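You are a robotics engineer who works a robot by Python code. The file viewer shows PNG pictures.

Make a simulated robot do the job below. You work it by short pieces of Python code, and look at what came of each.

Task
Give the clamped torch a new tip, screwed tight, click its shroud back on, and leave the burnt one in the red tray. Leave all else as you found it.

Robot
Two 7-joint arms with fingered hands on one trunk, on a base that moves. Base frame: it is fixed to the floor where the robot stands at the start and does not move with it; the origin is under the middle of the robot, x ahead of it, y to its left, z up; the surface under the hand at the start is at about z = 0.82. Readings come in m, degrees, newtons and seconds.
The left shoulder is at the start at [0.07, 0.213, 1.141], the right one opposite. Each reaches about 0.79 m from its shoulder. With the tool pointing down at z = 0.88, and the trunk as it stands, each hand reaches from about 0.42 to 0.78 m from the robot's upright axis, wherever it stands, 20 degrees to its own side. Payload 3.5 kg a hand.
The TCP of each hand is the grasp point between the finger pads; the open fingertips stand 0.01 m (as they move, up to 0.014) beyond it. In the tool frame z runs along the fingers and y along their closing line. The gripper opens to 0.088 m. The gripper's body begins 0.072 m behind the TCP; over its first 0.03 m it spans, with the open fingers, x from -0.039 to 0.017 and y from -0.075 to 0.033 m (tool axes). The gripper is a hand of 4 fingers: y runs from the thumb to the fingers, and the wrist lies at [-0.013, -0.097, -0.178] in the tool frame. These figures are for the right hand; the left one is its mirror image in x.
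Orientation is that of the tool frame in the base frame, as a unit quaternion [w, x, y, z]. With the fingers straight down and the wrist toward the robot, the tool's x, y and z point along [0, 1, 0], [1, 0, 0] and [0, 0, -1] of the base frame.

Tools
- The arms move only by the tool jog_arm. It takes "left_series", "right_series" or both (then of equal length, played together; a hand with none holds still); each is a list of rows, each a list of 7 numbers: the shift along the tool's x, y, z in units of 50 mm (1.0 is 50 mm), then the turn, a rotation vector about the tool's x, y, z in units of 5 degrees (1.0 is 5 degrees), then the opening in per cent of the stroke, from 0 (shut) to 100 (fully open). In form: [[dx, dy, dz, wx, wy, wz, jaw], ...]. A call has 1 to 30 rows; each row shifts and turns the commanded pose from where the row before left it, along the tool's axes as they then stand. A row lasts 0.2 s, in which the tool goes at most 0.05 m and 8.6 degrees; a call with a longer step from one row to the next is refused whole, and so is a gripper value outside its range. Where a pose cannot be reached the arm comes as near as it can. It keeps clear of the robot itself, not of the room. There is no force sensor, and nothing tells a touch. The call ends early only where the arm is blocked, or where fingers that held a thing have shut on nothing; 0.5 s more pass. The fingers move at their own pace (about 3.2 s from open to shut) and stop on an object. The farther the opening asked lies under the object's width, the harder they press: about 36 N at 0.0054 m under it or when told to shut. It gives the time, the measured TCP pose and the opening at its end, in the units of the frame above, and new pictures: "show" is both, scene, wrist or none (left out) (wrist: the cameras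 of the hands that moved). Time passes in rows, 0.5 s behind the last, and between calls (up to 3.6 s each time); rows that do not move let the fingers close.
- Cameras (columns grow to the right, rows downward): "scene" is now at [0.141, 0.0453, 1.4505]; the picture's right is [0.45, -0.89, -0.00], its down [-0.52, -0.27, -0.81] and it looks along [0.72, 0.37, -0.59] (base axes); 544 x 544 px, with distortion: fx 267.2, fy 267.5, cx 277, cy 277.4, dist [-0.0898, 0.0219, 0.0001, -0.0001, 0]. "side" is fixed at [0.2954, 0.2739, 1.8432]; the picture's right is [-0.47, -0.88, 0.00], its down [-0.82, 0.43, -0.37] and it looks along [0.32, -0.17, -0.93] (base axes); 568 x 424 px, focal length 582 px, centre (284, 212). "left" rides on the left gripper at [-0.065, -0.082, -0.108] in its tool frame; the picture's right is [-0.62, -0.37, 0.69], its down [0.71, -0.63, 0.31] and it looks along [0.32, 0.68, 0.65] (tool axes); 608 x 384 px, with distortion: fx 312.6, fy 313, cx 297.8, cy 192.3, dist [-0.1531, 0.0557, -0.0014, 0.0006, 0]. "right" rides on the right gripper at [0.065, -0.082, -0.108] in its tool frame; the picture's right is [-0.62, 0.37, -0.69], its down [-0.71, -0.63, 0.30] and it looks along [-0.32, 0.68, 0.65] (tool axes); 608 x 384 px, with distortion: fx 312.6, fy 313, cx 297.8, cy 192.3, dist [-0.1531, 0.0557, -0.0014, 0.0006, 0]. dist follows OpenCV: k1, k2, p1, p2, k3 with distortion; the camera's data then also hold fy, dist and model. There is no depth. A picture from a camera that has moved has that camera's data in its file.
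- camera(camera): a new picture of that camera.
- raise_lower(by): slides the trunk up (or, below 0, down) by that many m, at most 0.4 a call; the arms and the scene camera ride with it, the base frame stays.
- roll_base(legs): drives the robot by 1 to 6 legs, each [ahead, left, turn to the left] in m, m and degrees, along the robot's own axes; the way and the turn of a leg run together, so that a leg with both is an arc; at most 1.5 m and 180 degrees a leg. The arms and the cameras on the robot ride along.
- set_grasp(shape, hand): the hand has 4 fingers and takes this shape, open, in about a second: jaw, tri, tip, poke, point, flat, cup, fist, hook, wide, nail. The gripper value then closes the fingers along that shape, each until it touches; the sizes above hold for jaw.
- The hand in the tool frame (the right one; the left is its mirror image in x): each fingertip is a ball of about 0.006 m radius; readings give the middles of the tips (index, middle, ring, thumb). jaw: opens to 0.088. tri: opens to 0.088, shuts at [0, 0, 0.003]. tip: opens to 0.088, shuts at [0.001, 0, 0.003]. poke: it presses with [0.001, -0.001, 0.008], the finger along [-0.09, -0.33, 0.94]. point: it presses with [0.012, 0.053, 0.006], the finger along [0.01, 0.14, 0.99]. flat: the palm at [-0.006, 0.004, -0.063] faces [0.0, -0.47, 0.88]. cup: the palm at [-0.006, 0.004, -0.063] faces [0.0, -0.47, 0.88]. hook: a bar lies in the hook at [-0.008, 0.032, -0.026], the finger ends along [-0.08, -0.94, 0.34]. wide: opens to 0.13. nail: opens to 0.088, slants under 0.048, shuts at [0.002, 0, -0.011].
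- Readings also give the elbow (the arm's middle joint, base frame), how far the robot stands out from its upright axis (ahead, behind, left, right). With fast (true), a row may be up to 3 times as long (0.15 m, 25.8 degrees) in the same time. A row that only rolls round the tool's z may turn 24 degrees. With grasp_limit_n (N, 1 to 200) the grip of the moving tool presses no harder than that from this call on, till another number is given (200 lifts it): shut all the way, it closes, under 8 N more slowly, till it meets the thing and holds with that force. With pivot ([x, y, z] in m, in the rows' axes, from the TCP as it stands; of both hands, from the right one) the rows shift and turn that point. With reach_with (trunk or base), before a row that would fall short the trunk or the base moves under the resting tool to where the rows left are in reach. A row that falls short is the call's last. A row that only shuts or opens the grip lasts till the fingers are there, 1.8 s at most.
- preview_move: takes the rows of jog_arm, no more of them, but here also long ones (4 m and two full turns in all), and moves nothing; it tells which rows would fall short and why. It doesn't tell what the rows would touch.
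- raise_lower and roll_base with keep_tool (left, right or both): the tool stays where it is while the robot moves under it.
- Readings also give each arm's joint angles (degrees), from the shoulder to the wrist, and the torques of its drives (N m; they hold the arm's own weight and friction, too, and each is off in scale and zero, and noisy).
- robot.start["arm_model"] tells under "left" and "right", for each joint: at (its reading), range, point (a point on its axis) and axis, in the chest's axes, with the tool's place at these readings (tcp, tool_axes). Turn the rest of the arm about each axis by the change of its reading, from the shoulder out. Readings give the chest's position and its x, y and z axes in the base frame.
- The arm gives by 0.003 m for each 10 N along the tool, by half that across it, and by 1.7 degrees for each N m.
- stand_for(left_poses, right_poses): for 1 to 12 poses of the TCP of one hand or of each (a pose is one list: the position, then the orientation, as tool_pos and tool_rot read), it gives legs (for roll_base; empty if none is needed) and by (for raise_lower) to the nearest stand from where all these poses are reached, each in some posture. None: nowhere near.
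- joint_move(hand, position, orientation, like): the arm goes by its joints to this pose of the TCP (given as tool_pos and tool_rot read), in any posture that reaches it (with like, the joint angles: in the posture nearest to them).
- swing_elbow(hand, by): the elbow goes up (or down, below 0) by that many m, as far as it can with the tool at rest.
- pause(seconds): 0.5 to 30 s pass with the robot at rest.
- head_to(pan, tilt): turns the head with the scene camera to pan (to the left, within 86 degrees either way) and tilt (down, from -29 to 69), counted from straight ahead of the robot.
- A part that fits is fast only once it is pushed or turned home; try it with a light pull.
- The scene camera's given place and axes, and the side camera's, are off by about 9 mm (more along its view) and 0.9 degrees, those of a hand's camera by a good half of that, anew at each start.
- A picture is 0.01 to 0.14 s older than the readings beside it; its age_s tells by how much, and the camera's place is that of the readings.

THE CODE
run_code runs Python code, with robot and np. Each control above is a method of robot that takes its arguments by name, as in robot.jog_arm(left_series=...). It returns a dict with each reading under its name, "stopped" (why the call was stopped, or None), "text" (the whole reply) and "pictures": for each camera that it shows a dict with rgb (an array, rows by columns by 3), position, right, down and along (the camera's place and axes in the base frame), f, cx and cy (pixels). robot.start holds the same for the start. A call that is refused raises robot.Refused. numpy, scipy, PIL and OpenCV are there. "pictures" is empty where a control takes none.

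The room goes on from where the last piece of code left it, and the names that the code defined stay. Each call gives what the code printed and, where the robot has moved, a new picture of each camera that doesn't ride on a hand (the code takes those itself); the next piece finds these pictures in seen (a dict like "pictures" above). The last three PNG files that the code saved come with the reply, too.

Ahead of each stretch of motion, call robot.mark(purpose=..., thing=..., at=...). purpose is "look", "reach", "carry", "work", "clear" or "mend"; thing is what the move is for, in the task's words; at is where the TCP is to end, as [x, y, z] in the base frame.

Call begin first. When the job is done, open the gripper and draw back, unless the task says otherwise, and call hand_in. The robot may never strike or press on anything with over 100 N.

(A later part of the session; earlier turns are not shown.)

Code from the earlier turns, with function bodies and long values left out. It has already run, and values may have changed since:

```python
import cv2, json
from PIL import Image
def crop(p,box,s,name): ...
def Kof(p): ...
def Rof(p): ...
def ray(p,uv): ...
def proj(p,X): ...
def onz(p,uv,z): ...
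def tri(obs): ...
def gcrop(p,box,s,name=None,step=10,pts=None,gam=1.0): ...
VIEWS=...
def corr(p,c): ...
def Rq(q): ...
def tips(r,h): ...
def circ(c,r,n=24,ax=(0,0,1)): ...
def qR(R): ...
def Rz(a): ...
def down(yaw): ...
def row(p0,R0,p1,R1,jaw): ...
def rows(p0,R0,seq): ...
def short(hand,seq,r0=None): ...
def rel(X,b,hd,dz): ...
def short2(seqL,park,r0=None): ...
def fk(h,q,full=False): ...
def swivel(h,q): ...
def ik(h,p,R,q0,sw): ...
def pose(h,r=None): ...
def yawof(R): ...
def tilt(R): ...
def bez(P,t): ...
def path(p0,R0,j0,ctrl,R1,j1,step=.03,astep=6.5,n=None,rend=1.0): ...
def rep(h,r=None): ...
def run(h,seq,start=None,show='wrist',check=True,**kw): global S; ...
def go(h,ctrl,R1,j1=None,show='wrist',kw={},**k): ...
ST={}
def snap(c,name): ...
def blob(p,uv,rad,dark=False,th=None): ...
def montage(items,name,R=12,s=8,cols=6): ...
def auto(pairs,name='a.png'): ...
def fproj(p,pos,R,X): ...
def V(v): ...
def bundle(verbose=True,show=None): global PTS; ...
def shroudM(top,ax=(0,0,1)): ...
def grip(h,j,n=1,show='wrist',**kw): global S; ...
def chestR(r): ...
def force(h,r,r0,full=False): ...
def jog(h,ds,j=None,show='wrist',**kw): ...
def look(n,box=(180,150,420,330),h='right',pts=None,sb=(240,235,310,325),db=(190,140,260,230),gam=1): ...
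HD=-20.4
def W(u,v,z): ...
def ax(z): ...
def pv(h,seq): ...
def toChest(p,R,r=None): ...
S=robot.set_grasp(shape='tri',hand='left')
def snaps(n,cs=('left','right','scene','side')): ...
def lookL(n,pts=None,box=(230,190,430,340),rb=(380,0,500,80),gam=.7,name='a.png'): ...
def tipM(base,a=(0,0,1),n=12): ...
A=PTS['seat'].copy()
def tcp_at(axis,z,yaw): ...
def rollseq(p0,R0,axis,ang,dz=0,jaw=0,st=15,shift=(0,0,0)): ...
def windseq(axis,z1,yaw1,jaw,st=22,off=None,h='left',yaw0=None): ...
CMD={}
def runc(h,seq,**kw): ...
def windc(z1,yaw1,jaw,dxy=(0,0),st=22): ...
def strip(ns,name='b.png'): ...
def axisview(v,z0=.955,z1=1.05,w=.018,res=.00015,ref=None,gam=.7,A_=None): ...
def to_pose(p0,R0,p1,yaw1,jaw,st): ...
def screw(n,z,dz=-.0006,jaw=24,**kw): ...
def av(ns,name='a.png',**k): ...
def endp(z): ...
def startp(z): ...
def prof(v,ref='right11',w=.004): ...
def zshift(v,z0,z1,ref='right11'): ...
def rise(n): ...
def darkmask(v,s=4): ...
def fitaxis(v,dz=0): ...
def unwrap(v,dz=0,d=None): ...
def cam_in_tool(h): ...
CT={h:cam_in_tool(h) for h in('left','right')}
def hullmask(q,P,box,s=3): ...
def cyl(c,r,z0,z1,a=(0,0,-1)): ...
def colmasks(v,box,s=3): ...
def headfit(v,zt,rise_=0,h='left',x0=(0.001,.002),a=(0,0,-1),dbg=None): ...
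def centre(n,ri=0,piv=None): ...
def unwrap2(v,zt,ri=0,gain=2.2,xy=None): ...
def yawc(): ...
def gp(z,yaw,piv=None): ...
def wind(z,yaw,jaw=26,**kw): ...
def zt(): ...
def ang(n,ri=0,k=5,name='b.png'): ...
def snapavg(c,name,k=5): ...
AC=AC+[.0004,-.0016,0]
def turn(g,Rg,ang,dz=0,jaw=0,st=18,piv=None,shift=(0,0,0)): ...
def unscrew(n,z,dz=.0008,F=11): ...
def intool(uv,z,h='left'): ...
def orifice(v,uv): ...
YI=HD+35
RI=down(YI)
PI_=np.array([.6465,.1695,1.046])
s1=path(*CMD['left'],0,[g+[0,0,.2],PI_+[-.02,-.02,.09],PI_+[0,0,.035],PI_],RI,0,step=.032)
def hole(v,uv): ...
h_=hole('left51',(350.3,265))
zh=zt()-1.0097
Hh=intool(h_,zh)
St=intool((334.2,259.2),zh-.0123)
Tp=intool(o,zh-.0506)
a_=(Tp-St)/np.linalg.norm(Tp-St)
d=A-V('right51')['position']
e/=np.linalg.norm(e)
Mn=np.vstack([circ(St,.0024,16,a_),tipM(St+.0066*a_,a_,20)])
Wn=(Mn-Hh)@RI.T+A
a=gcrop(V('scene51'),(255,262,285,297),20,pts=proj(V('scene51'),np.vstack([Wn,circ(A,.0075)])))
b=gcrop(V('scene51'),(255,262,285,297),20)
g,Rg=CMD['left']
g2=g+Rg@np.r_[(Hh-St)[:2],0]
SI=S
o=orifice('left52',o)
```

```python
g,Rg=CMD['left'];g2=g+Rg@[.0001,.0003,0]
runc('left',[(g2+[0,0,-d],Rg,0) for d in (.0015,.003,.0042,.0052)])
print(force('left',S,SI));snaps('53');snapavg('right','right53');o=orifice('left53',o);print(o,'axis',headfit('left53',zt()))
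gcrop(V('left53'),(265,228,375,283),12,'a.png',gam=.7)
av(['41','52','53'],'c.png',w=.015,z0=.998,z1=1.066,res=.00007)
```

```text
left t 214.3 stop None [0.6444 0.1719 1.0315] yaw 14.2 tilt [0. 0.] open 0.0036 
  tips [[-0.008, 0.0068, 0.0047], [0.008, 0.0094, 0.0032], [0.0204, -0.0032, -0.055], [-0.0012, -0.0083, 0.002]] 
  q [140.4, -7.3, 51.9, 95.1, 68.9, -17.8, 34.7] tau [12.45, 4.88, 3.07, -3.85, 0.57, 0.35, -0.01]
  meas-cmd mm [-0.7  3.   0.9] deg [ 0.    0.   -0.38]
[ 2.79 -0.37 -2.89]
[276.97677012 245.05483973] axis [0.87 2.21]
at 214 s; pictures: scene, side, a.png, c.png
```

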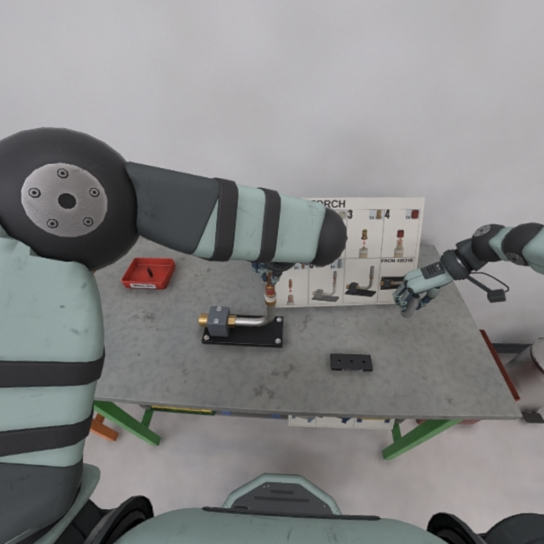

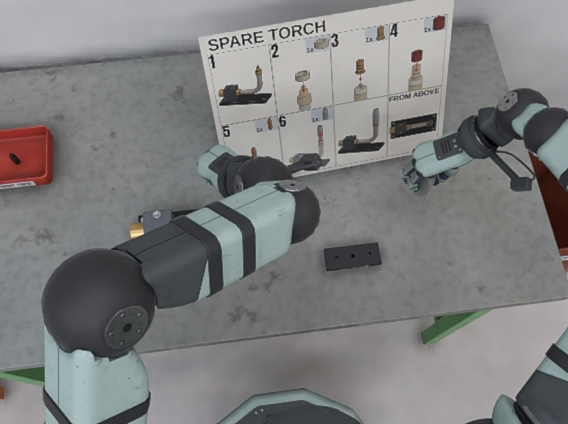

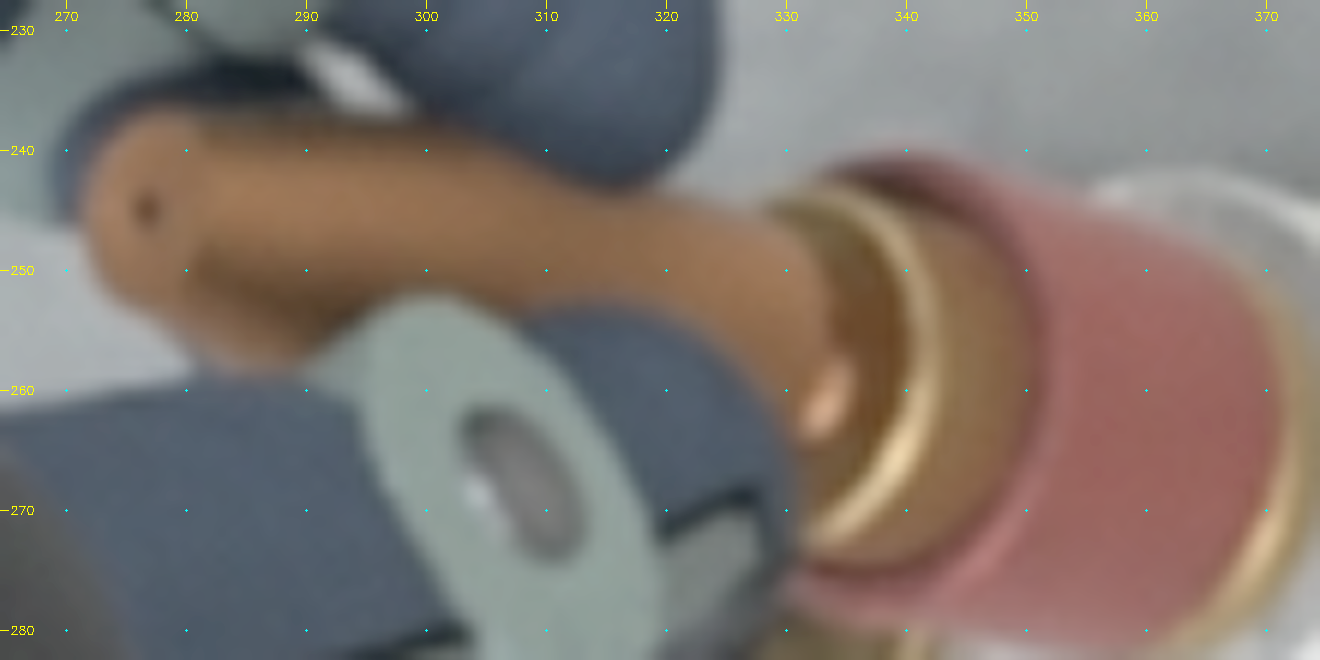

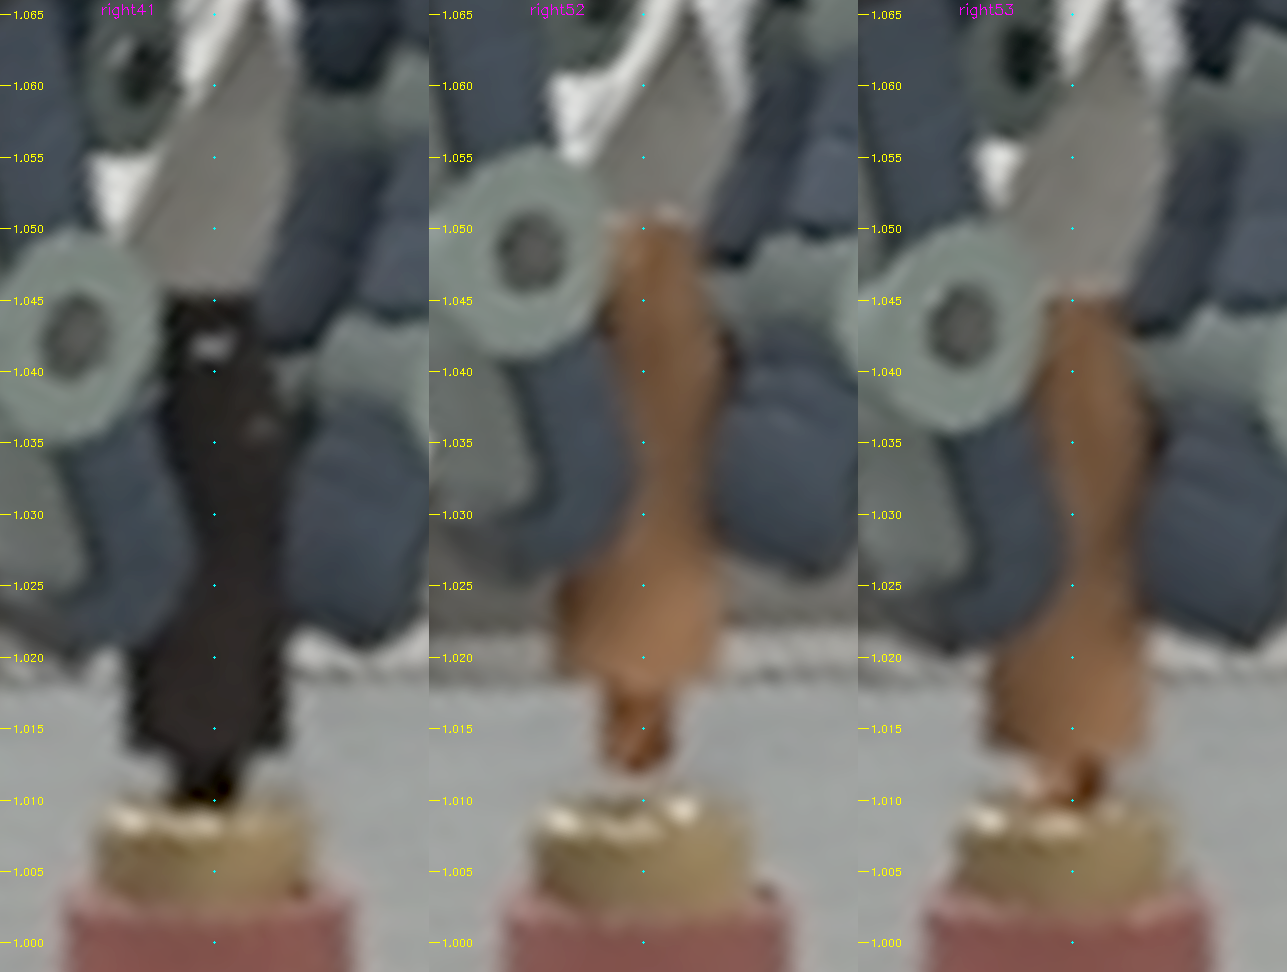

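```python
robot.mark(purpose='work',thing='new tip',at=list(ax(1.026)))
g,Rg=CMD['left'];pv_=np.array([.0005,.0022,0])
s1=turn(g,Rg,-30,dz=-.0008,st=10,piv=pv_);s2=turn(*s1[-1][:2],-145,dz=-.0008,st=16.2,piv=pv_,shift=(.0002,.0003,0))
runc('left',s1+s2,grasp_limit_n=9)
SF=ST['left42a'];print(force('left',S,SF));snaps('54');snapavg('right','right54');o=orifice('left54',o);print(o,'axis',headfit('left54',zt()))
lookL('54');av(['41a','53','54'],'c.png',w=.015,z0=.998,z1=1.066,res=.00007)
```

```text
left t 217.1 stop None [0.6476 0.174  1.0307] yaw -160.9 tilt [ 0.05 -0.32] open 0.0036 
  tips [[-0.0086, 0.0068, 0.0036], [0.0072, 0.0095, 0.0028], [0.0204, -0.0032, -0.055], [0.0009, -0.008, 0.0016]] 
  q [121.7, 5.6, 34.4, 59.8, -8.2, -87.9, -111.4] tau [14.67, 1.31, 2.1, -4.54, -0.18, 0.05, -0.07]
  meas-cmd mm [-1.6  2.6  1.7] deg [-0.32 -0.06 -0.54]
[-1.99 -0.48  2.52]
[275.88915604 245.52237192] axis [0.84 1.42]
at 217 s; pictures: scene, side, a.png, c.png
```

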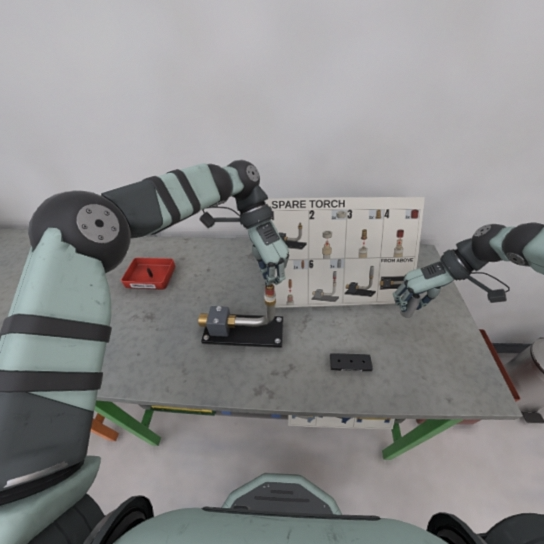

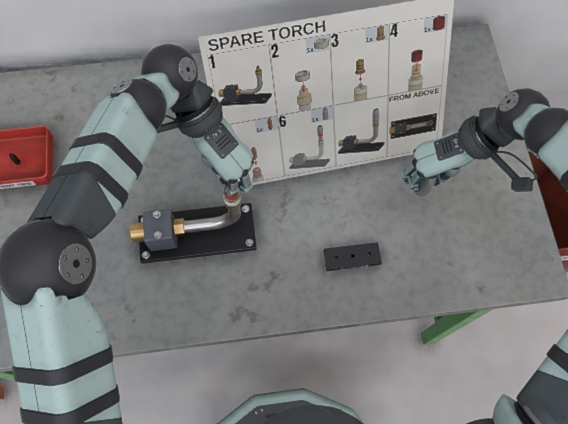

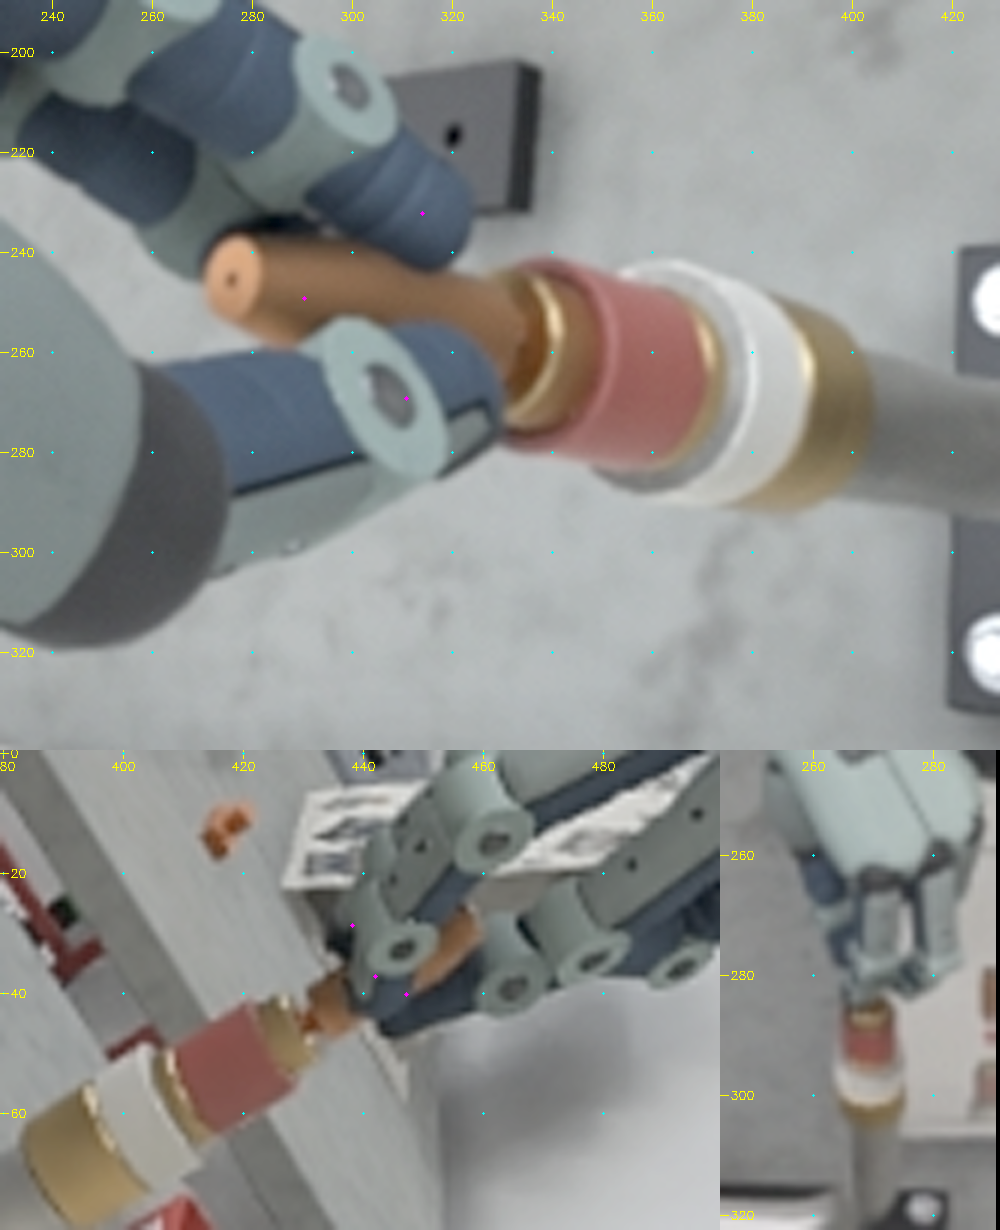

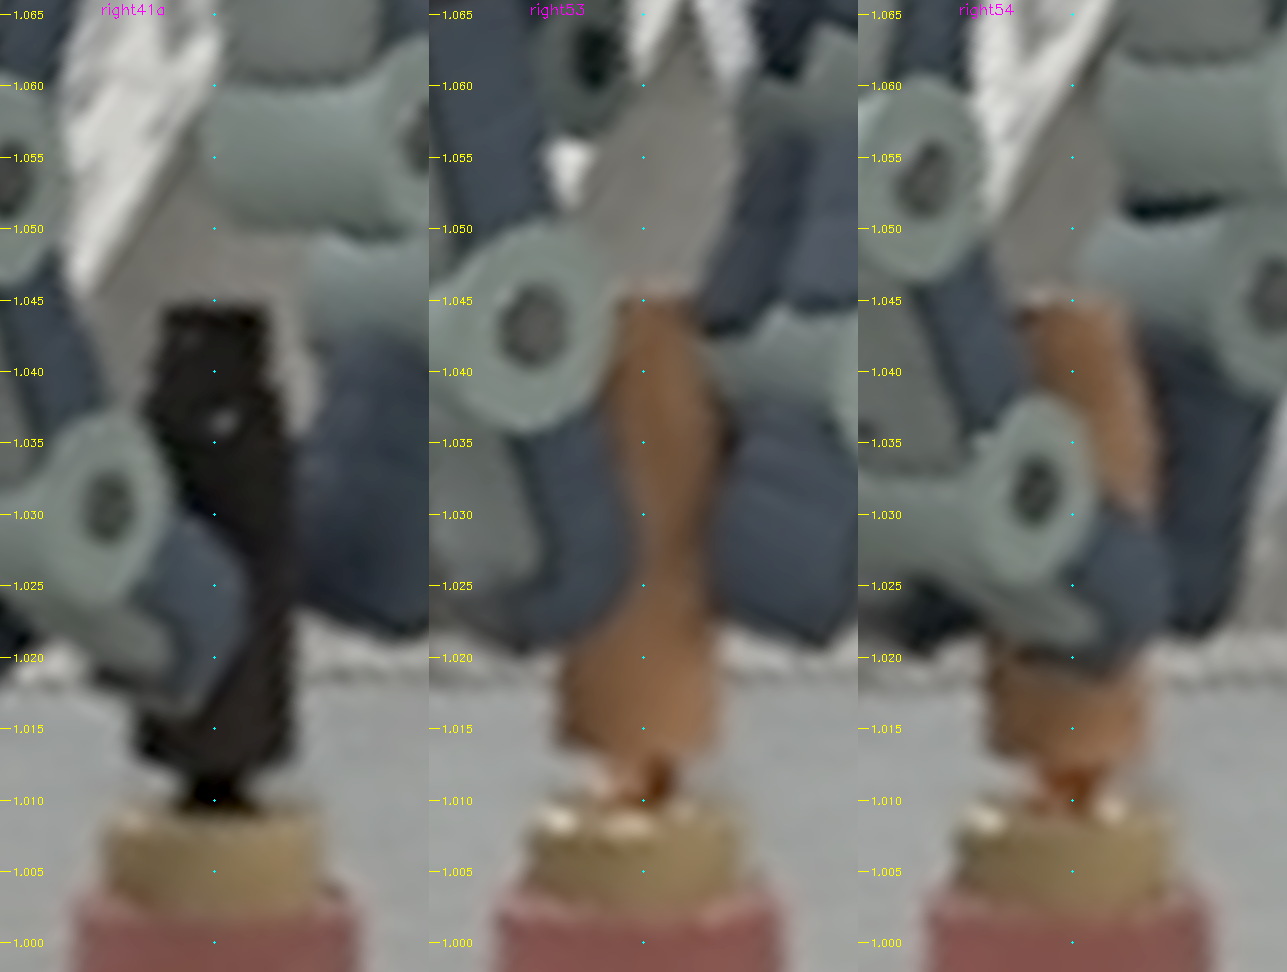

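```python
g,Rg=CMD['left']
runc('left',[(g+[0,0,.0015],Rg,0),(g+[0,0,.003],Rg,0)])
print(force('left',S,SF));snaps('55');snapavg('right','right55');o=orifice('left55',o);print(o)
av(['53','54','55'],'c.png',w=.015,z0=.998,z1=1.066,res=.00007)
```

```text
left t 217.7 stop None [0.6479 0.1743 1.0312] yaw -160.9 tilt [ 0.03 -0.16] open 0.0035 
  tips [[-0.0086, 0.0068, 0.0036], [0.0073, 0.009, 0.0042], [0.0204, -0.0032, -0.055], [0.0009, -0.008, 0.0016]] 
  q [121.7, 5.5, 34.5, 59.6, -8.1, -88.1, -111.2] tau [16.68, 1.5, 3.55, -5.62, -0.27, -0.06, -0.01]
  meas-cmd mm [-1.3  2.9 -0.8] deg [-0.16 -0.03 -0.48]
[-2.07  0.08 -2.43]
[276.36347497 245.5276655 ]
at 218 s; pictures: scene, side, c.png
```

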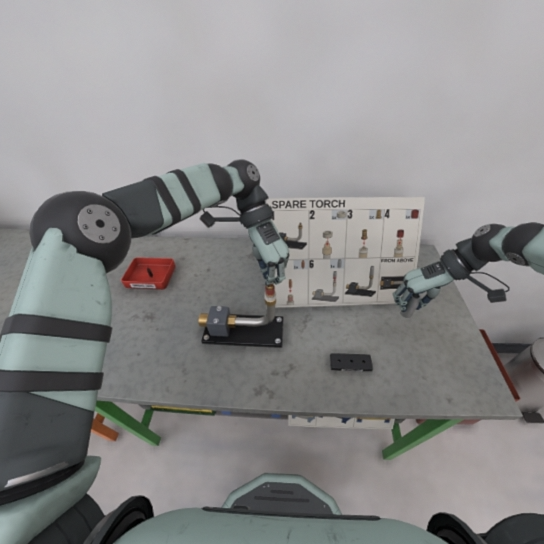

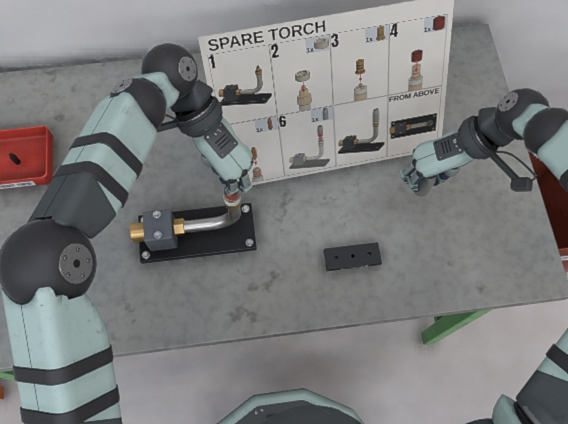

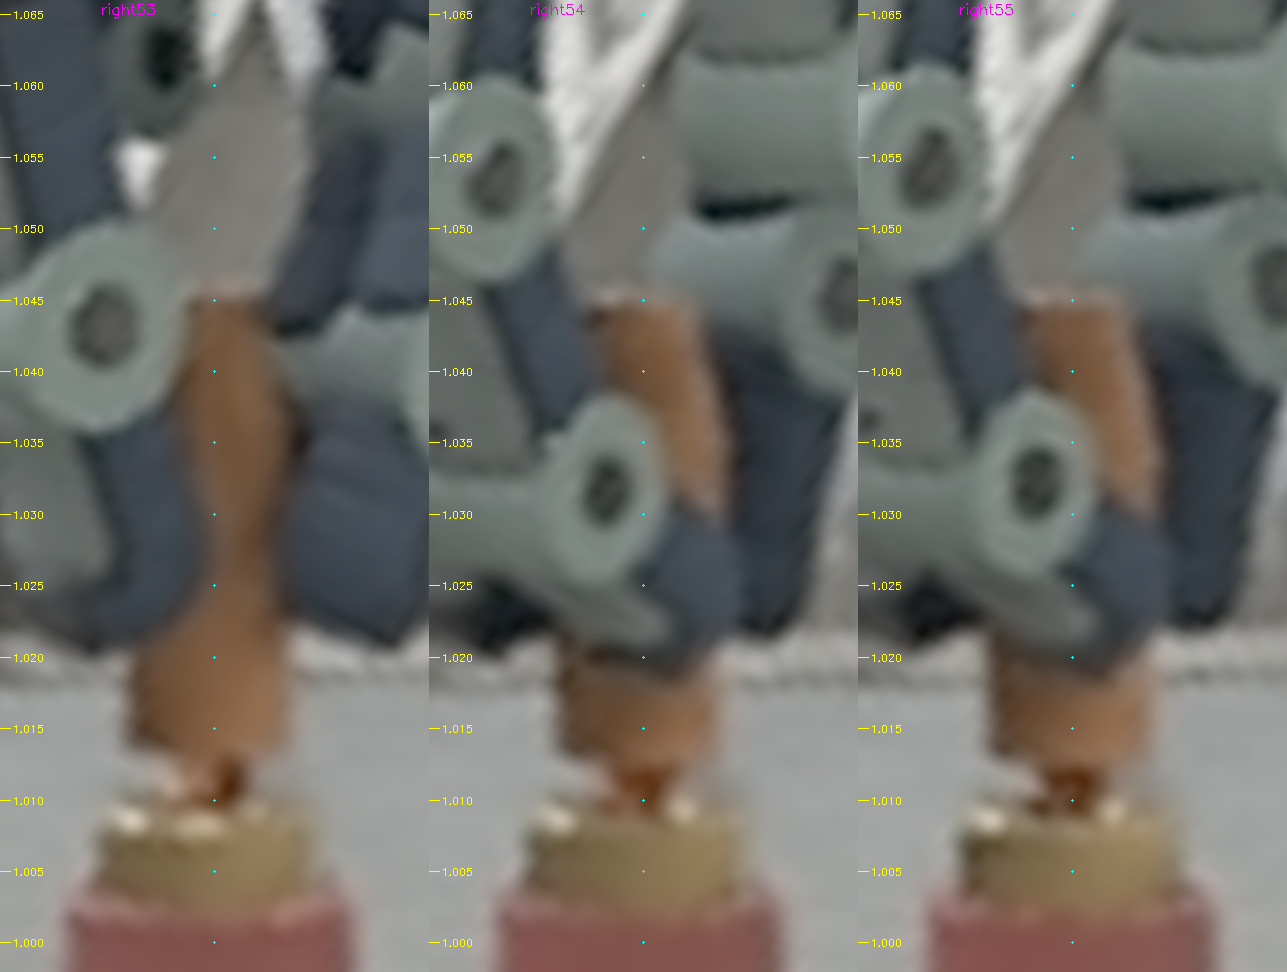

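```python
PIV=np.array([.0003,.0026,0])
XY1=np.array([.6448,.1695]);XY0=np.array([.6492,.1715])
def windto(p1,yaw,jaw=25):
    g,Rg=CMD['left'];a=yaw-yawc();e=rollseq(g,Rg,AC,a)[-1][0]
    runc('left',[(g,Rg,jaw)]+rollseq(g,Rg,AC,a,jaw=jaw,st=22,shift=p1-e))
def screw(n,z,F=9,a=-175,st=17.5):
    windto(np.r_[XY1,z],HD+35);g0=CMD['left'][0];g,Rg=centre(n+'a');snapavg('right','right'+n+'a',3);g=g0+(g-g0)*.6
    e=turn(g,Rg,a)[-1][0];sh=np.r_[XY0-e[:2],0]*.7
    runc('left',[(g,Rg,25),(g,Rg,0)]+turn(g,Rg,a,dz=-.0006,st=st,shift=sh),grasp_limit_n=F)
    print(force('left',S,SF));centre(n);lookL(n)
for i,n in enumerate(['56','57','58']): screw(n,1.0292-.0005*i)
av(['56a','57a','58a','58'],'c.png',w=.013,z0=.998,z1=1.05,res=.00007)
```

```text
left t 221.8 stop None [0.6431 0.1723 1.0292] yaw 14.4 tilt [ 0.09 -0.07] open 0.022 
  tips [[-0.0064, 0.017, 0.0028], [0.0069, 0.0169, 0.0031], [0.021, -0.006, -0.047], [0.0004, -0.0175, 0.0029]] 
  q [140.1, -7.5, 51.8, 95.2, 68.7, -17.7, 35.1] tau [11.22, 4.2, 2.08, -4.23, 0.53, 0.49, -0.03]
  meas-cmd mm [-1.7  2.8  0. ] deg [-0.07 -0.09 -0.22]
axis in tool [1.1  3.78]
left t 225.6 stop None [0.648  0.1733 1.0286] yaw -161.2 tilt [ 0.03 -0.16] open 0.0028 
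  tips [[-0.0063, 0.0078, 0.0026], [0.0074, 0.0094, 0.0037], [0.0203, -0.0037, -0.0543], [-0.0013, -0.0079, 0.0027]] 
  q [121.4, 5.3, 34.3, 59.4, -8.8, -88.1, -111.2] tau [15.85, 0.46, 3.21, -4.32, -0.44, 0.34, -0.12]
  meas-cmd mm [-1.5  1.6 -0. ] deg [-0.16 -0.03 -0.8 ]
[-0.65  2.41  1.33]
axis in tool [0.65 1.99]
left t 228.9 stop None [0.6435 0.1703 1.0284] yaw 14.3 tilt [ 0.09 -0.07] open 0.0202 
  tips [[-0.0064, 0.017, 0.0022], [0.0066, 0.0176, 0.0042], [0.0203, -0.0055, -0.0467], [-0.0001, -0.0178, 0.0034]] 
  q [139.9, -7.3, 52.1, 95.2, 69.0, -17.4, 35.1] tau [12.08, 4.07, 2.53, -3.67, 0.72, 0.33, 0.0]
  meas-cmd mm [-1.3  0.8 -0.3] deg [-0.07 -0.09 -0.31]
axis in tool [2.87 3.86]
left t 233.1 stop None [0.6488 0.1738 1.0272] yaw -161.2 tilt [ 0.12 -0.23] open 0.0048 
  tips [[-0.0081, 0.0077, 0.0046], [0.0079, 0.0074, 0.0024], [0.0218, -0.004, -0.0543], [-0.001, -0.0086, 0.0026]] 
  q [121.6, 5.3, 34.4, 59.7, -7.1, -87.8, -112.6] tau [14.62, 0.43, 2.94, -3.97, -0.25, -0.24, 0.0]
  meas-cmd mm [-0.6  1.8 -0.9] deg [-0.23 -0.12 -0.8 ]
[ 0.75 -0.14  1.85]
axis in tool [0.72 2.24]
left t 236.6 stop None [0.6434 0.172  1.0267] yaw 14.5 tilt [0. 0.] open 0.0221 
  tips [[-0.0082, 0.0173, 0.0035], [0.0069, 0.0166, 0.0038], [0.0205, -0.0073, -0.0463], [-0.0001, -0.0181, 0.0033]] 
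  q [139.2, -7.2, 52.8, 95.0, 70.2, -17.1, 35.1] tau [11.6, 3.66, 2.37, -4.24, 0.51, 0.33, -0.06]
  meas-cmd mm [-1.4  2.5 -1.5] deg [ 0.    0.   -0.06]
axis in tool [0.32 4.05]
left t 240.6 stop None [0.649  0.1746 1.026 ] yaw -160.5 tilt [-0.2  -0.28] open 0.0017 
  tips [[-0.0085, 0.0039, 0.0041], [0.0069, 0.0093, 0.0025], [0.0202, -0.0034, -0.0553], [-0.0014, -0.0072, 0.0018]] 
  q [121.3, 5.5, 34.9, 59.9, -4.7, -87.5, -114.2] tau [15.27, 0.09, 3.86, -5.09, -0.55, 0.59, -0.16]
  meas-cmd mm [-0.6  3.  -1.6] deg [-0.28  0.2  -0.06]
[-1.45  3.97  0.94]
axis in tool [2.3  2.75]
at 241 s; pictures: scene, side, a.png, c.png
```

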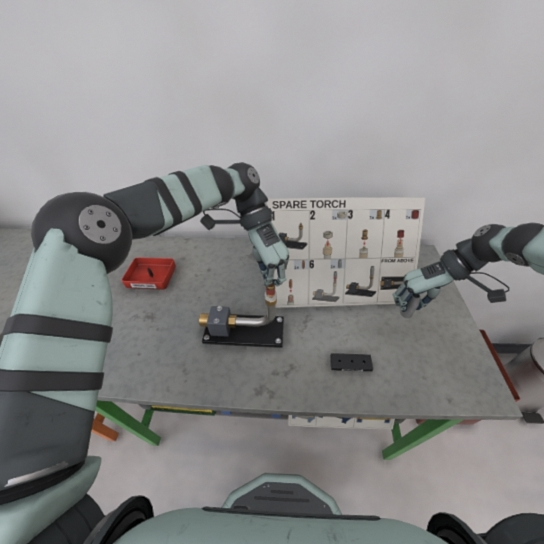

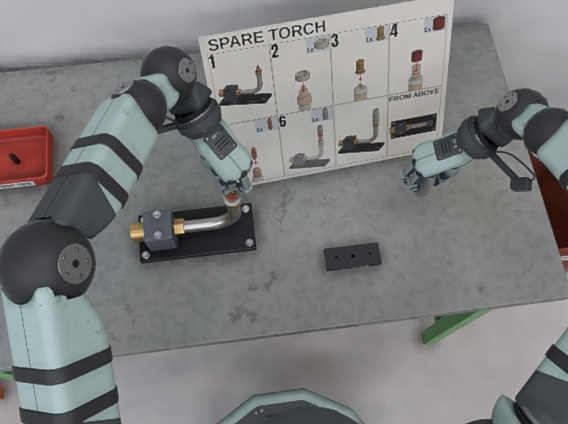

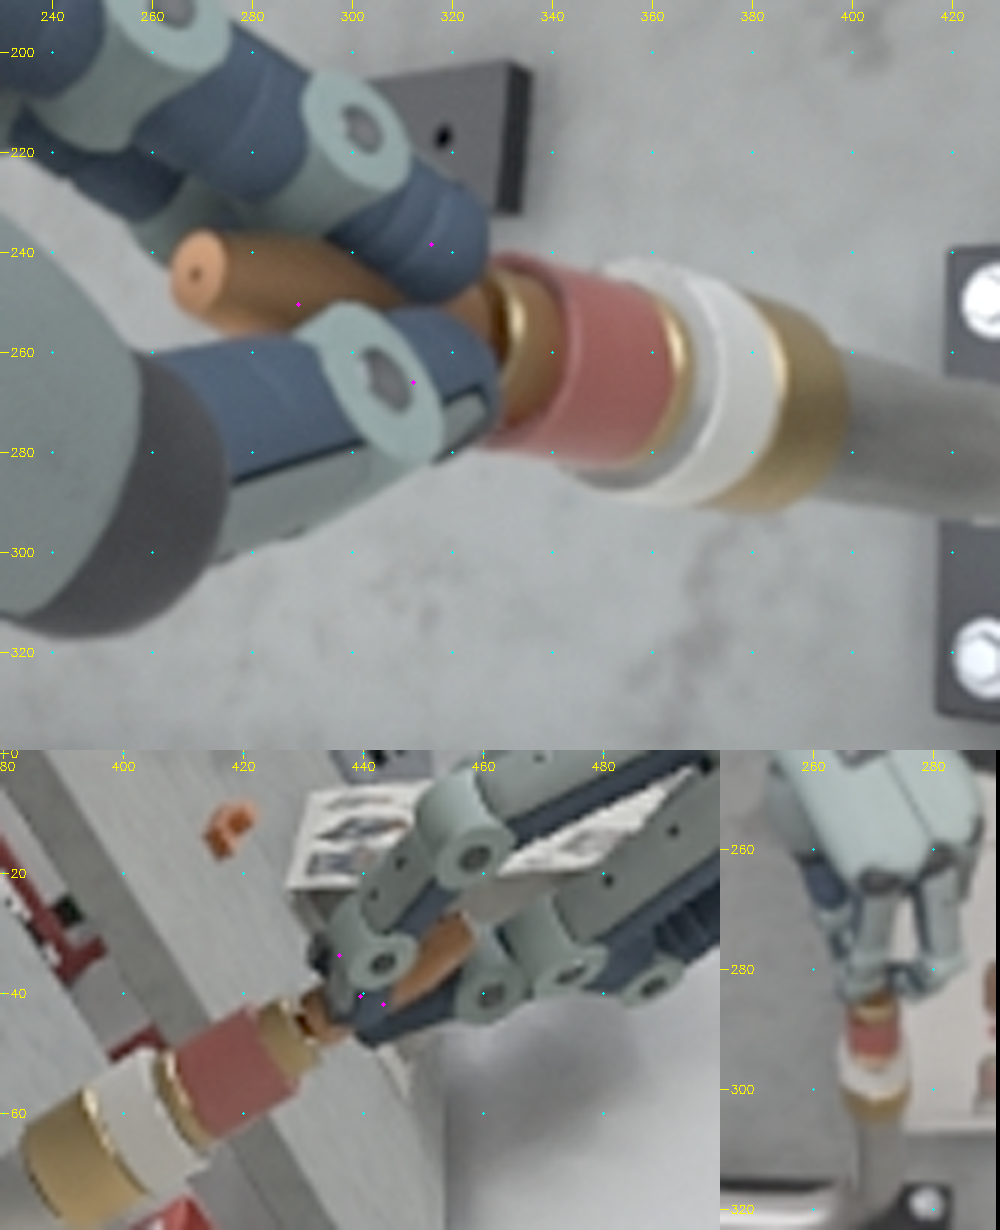

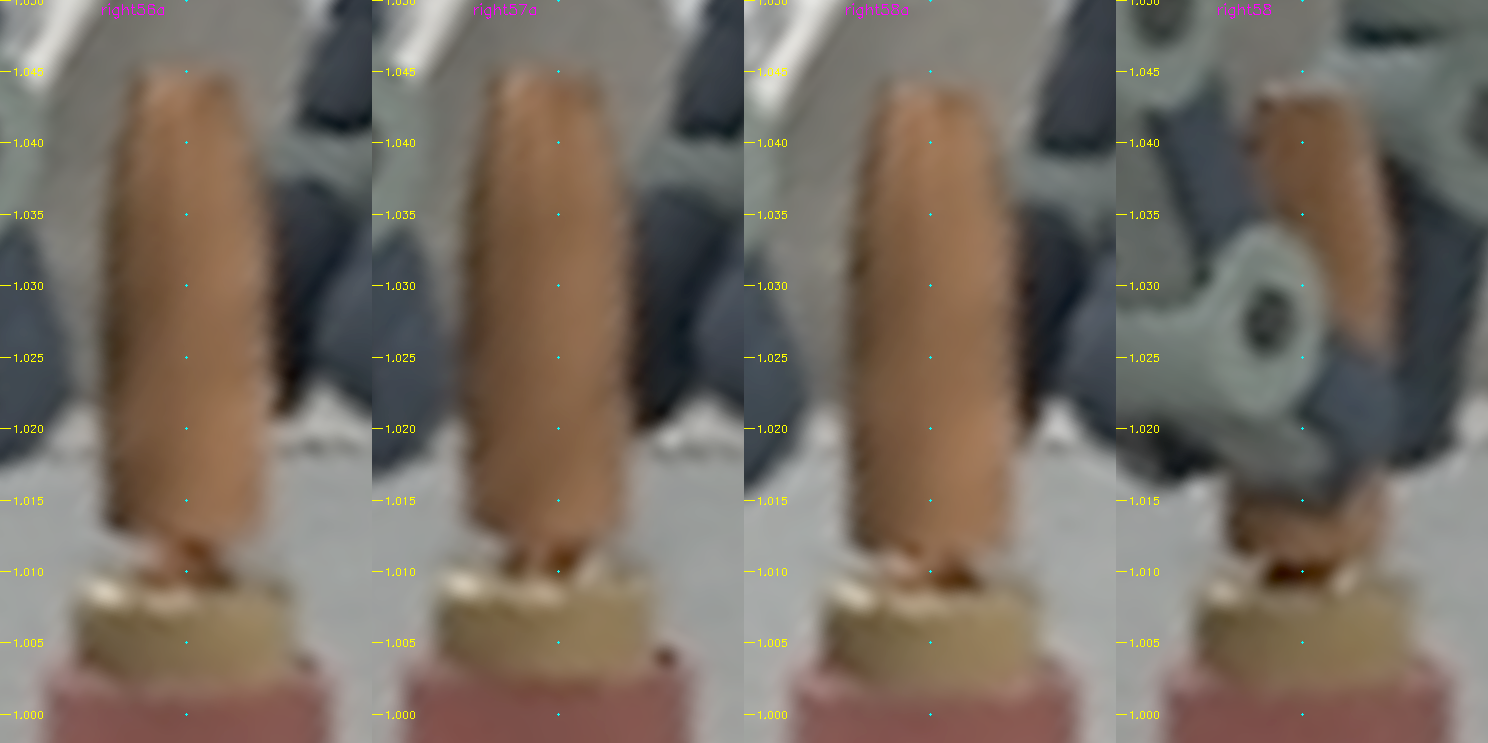

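```python
XY1=XY1+[.0007,.0012]
for i,n in enumerate(['59','60','61']): screw(n,1.028-.0005*i)
av(['58a','59a','60a','61a'],'c.png',w=.013,z0=.998,z1=1.05,res=.00007)
```

```text
left t 243.9 stop None [0.6448 0.1715 1.027 ] yaw 14.5 tilt [ 0.2 -0.3] open 0.022 
  tips [[-0.0073, 0.0173, 0.0037], [0.0069, 0.0169, 0.0031], [0.021, -0.0059, -0.0475], [-0.0005, -0.0175, 0.0025]] 
  q [139.0, -6.5, 53.1, 95.3, 70.3, -16.3, 35.1] tau [11.42, 3.91, 2.5, -3.6, 0.69, 0.37, 0.01]
  meas-cmd mm [-0.7  0.8 -1. ] deg [-0.3  -0.2  -0.06]
axis in tool [2.7  3.81]
left t 247.7 stop None [0.647  0.1726 1.026 ] yaw -160.8 tilt [ 0.19 -0.13] open 0.0035 
  tips [[-0.0077, 0.0067, 0.0047], [0.0081, 0.0064, 0.0025], [0.0209, -0.0044, -0.0553], [0.0016, -0.0084, 0.0016]] 
  q [121.6, 5.5, 34.2, 60.3, -7.8, -87.1, -111.8] tau [14.77, 2.7, 2.12, -3.85, 0.02, -0.93, 0.06]
  meas-cmd mm [-2.6  0.2 -1.4] deg [-0.13 -0.19 -0.38]
[ 0.31 -4.58  0.76]
axis in tool [0.25 1.69]
left t 251.1 stop None [0.6446 0.1732 1.0258] yaw 14.7 tilt [ 0.02 -0.16] open 0.0225 
  tips [[-0.0069, 0.0173, 0.0027], [0.0074, 0.0169, 0.0036], [0.0218, -0.0059, -0.0471], [0.0009, -0.0176, 0.0016]] 
  q [139.2, -6.8, 52.5, 95.4, 69.7, -16.8, 35.4] tau [11.57, 3.63, 2.5, -4.29, 0.49, 0.32, -0.07]
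  meas-cmd mm [-0.9  2.5 -1.7] deg [-0.16 -0.02  0.1 ]
axis in tool [-0.45  3.23]
left t 254.8 stop None [0.6479 0.173  1.024 ] yaw -160.9 tilt [ 0.15 -0.39] open 0.0048 
  tips [[-0.0073, 0.0077, 0.0034], [0.0082, 0.0081, 0.0033], [0.0205, -0.0044, -0.0561], [-0.0005, -0.009, 0.0017]] 
  q [121.4, 5.4, 34.1, 60.2, -7.5, -87.0, -112.5] tau [16.05, 1.33, 2.5, -4.96, -0.19, 0.06, -0.04]
  meas-cmd mm [-1.8  1.2 -2.9] deg [-0.39 -0.15 -0.48]
[-2.28 -0.28  0.35]
axis in tool [1.06 2.08]
left t 258.3 stop None [0.6442 0.1734 1.0252] yaw 14.6 tilt [-0.02  0.16] open 0.0223 
  tips [[-0.0083, 0.0163, 0.0034], [0.0078, 0.0179, 0.0028], [0.0218, -0.0063, -0.0469], [-0.0001, -0.0172, 0.0023]] 
  q [139.0, -6.9, 52.5, 95.3, 69.9, -16.6, 35.1] tau [11.39, 3.7, 2.35, -4.21, 0.5, 0.33, -0.09]
  meas-cmd mm [-1.3  2.7 -1.8] deg [0.16 0.02 0.03]
axis in tool [-0.65  3.16]
left t 262.3 stop None [0.6478 0.1739 1.0248] yaw -160.8 tilt [-0.17 -0.44] open 0.0039 
  tips [[-0.0071, 0.0062, 0.0042], [0.0071, 0.0098, 0.0039], [0.0208, -0.0039, -0.0539], [0.0001, -0.008, 0.0025]] 
  q [121.1, 5.6, 34.3, 60.2, -7.4, -87.1, -112.6] tau [15.73, 1.1, 2.84, -4.85, -0.31, 0.24, -0.1]
  meas-cmd mm [-1.9  2.1 -1.6] deg [-0.44  0.17 -0.38]
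[-1.97  1.05  0.9 ]
axis in tool [1.85 2.36]
at 262 s; pictures: scene, side, a.png, c.png
```

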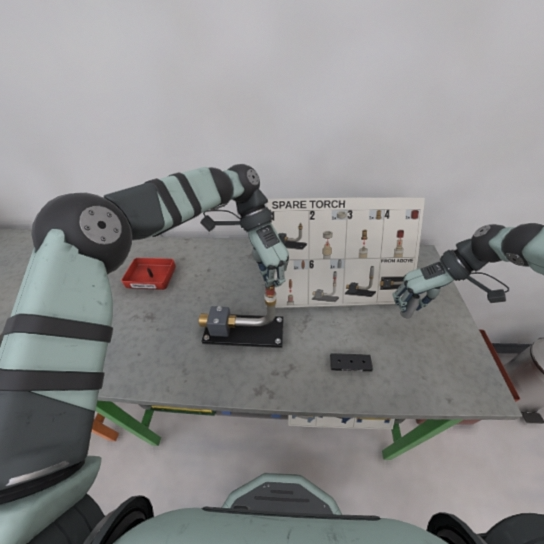

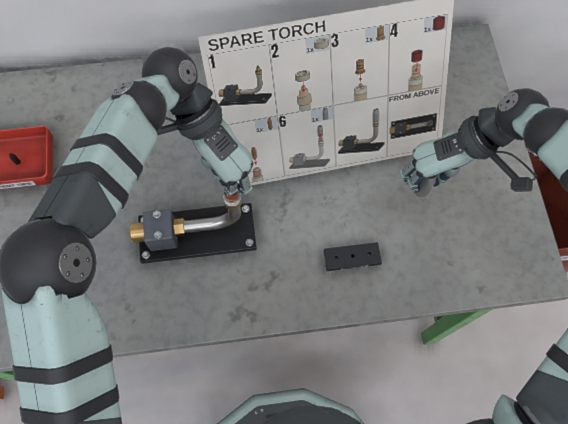

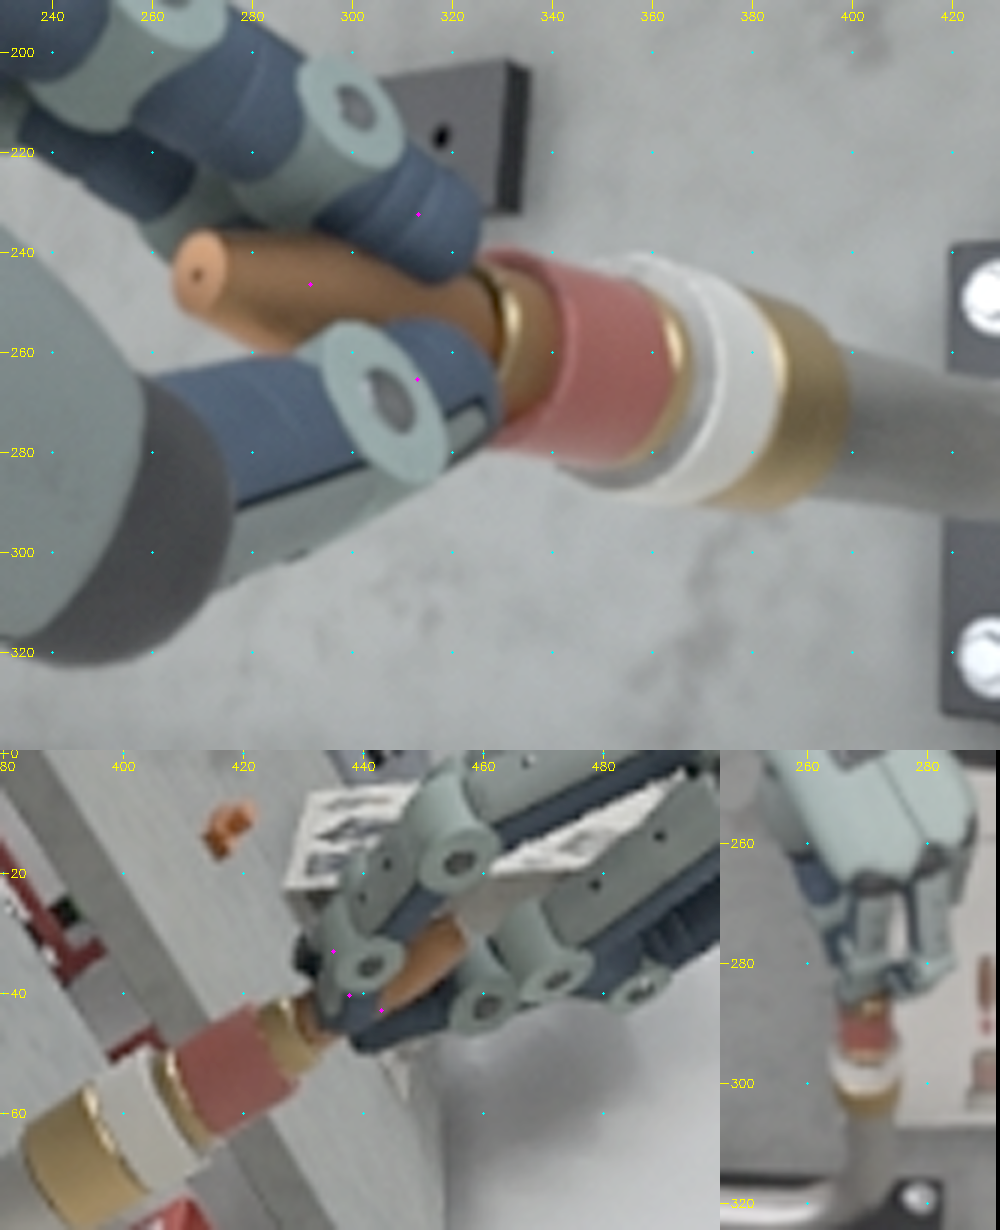

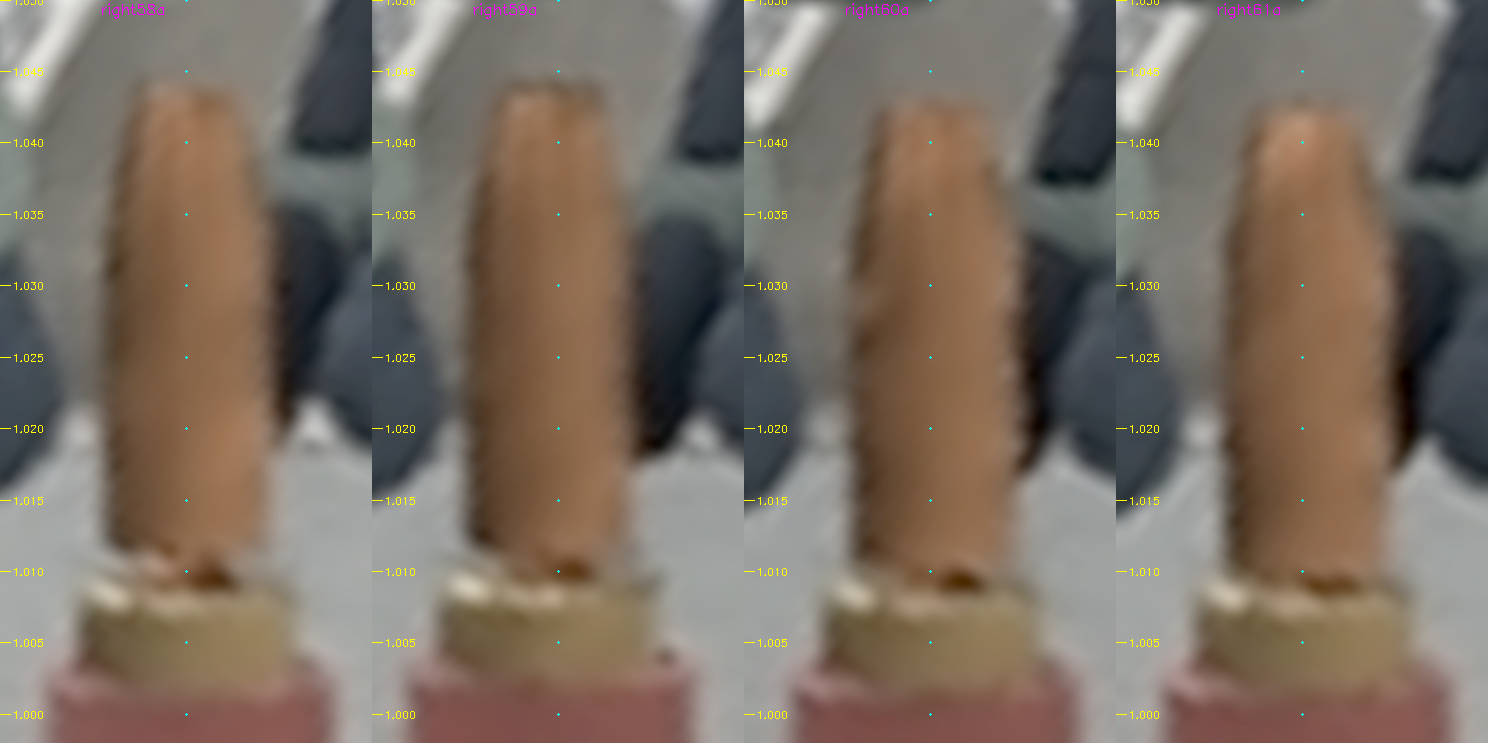

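```python
screw('62',1.0265,F=13)
def tex(v,gap):
    q=CT['left'];z=ST[v]['left_tool_pos'][2]*.3+.7*ZC[v]-.0005;o_=orifice(v,(271,242));c=intool(o_,z-1.0097-gap-.0317);Rt=down(yawof(pose('left',ST[v])[1]))
    az=np.radians(np.arange(165,300,.5));hh=np.arange(.001,.031,.0001);r=np.interp(hh,[0,.009,.04],[.0037,.0058,.0058])
    Nn=np.stack([np.cos(az),np.sin(az),0*az],-1)@Rt
    X=c+hh[:,None,None]*np.array([0,0,1])+r[:,None,None]*Nn[None];uv=fproj(q,q['position'],Rof(q),X).astype(np.float32)
    t=np.log(cv2.remap(VIEWS[v][1]['rgb'].astype(np.float32).mean(2),uv[...,0],uv[...,1],cv2.INTER_CUBIC));return t-t.mean()
ZC={'left%da'%n:z for n,z in zip(range(56,63),[1.0292,1.0287,1.0282,1.028,1.0275,1.027,1.0265])}
GP={'left%da'%n:.0035-.00049*(n-56) for n in range(56,63)}
def texshow(name='b.png'):
    Ts=[tex(v,GP[v]) for v in ZC];m=np.mean(Ts[:7],0)
    ims=[np.ascontiguousarray(np.pad(np.clip(128+900*(t-m),0,255).astype(np.uint8),3)) for t in Ts]
    for im,v in zip(ims,ZC):cv2.putText(im,v,(5,295),0,.5,255,1)
    while len(ims)%5:ims.append(ims[0]*0)
    Image.fromarray(np.vstack([np.hstack(ims[i:i+5]) for i in range(0,len(ims),5)])).save(name)
texshow()
```

```text
left t 265.7 stop None [0.644  0.1743 1.024 ] yaw 14.9 tilt [ 0.25 -0.05] open 0.024 
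  tips [[-0.0077, 0.017, 0.0034], [0.0059, 0.0176, 0.0026], [0.0205, -0.0064, -0.0472], [-0.0003, -0.0171, 0.0019]] 
  q [139.4, -7.2, 51.9, 95.7, 69.1, -16.8, 35.8] tau [11.84, 3.63, 2.42, -4.28, 0.51, 0.34, -0.09]
  meas-cmd mm [-1.5  3.6 -2.5] deg [-0.05 -0.25  0.26]
axis in tool [-0.79  2.56]
left t 269.9 stop None [0.6492 0.1747 1.0234] yaw -160.8 tilt [-0.29 -0.21] open 0.0029 
  tips [[-0.0059, 0.0063, 0.0042], [0.007, 0.0096, 0.0022], [0.0214, -0.004, -0.0554], [0.0008, -0.0069, 0.0016]] 
  q [121.2, 5.5, 34.3, 60.2, -6.7, -87.1, -113.1] tau [16.03, 0.38, 3.38, -4.14, -0.25, 0.01, -0.01]
  meas-cmd mm [-0.4  3.  -2.5] deg [-0.21  0.29 -0.38]
[0.19 0.96 0.72]
axis in tool [2.47 2.92]
at 270 s; pictures: scene, side, a.png, b.png
```

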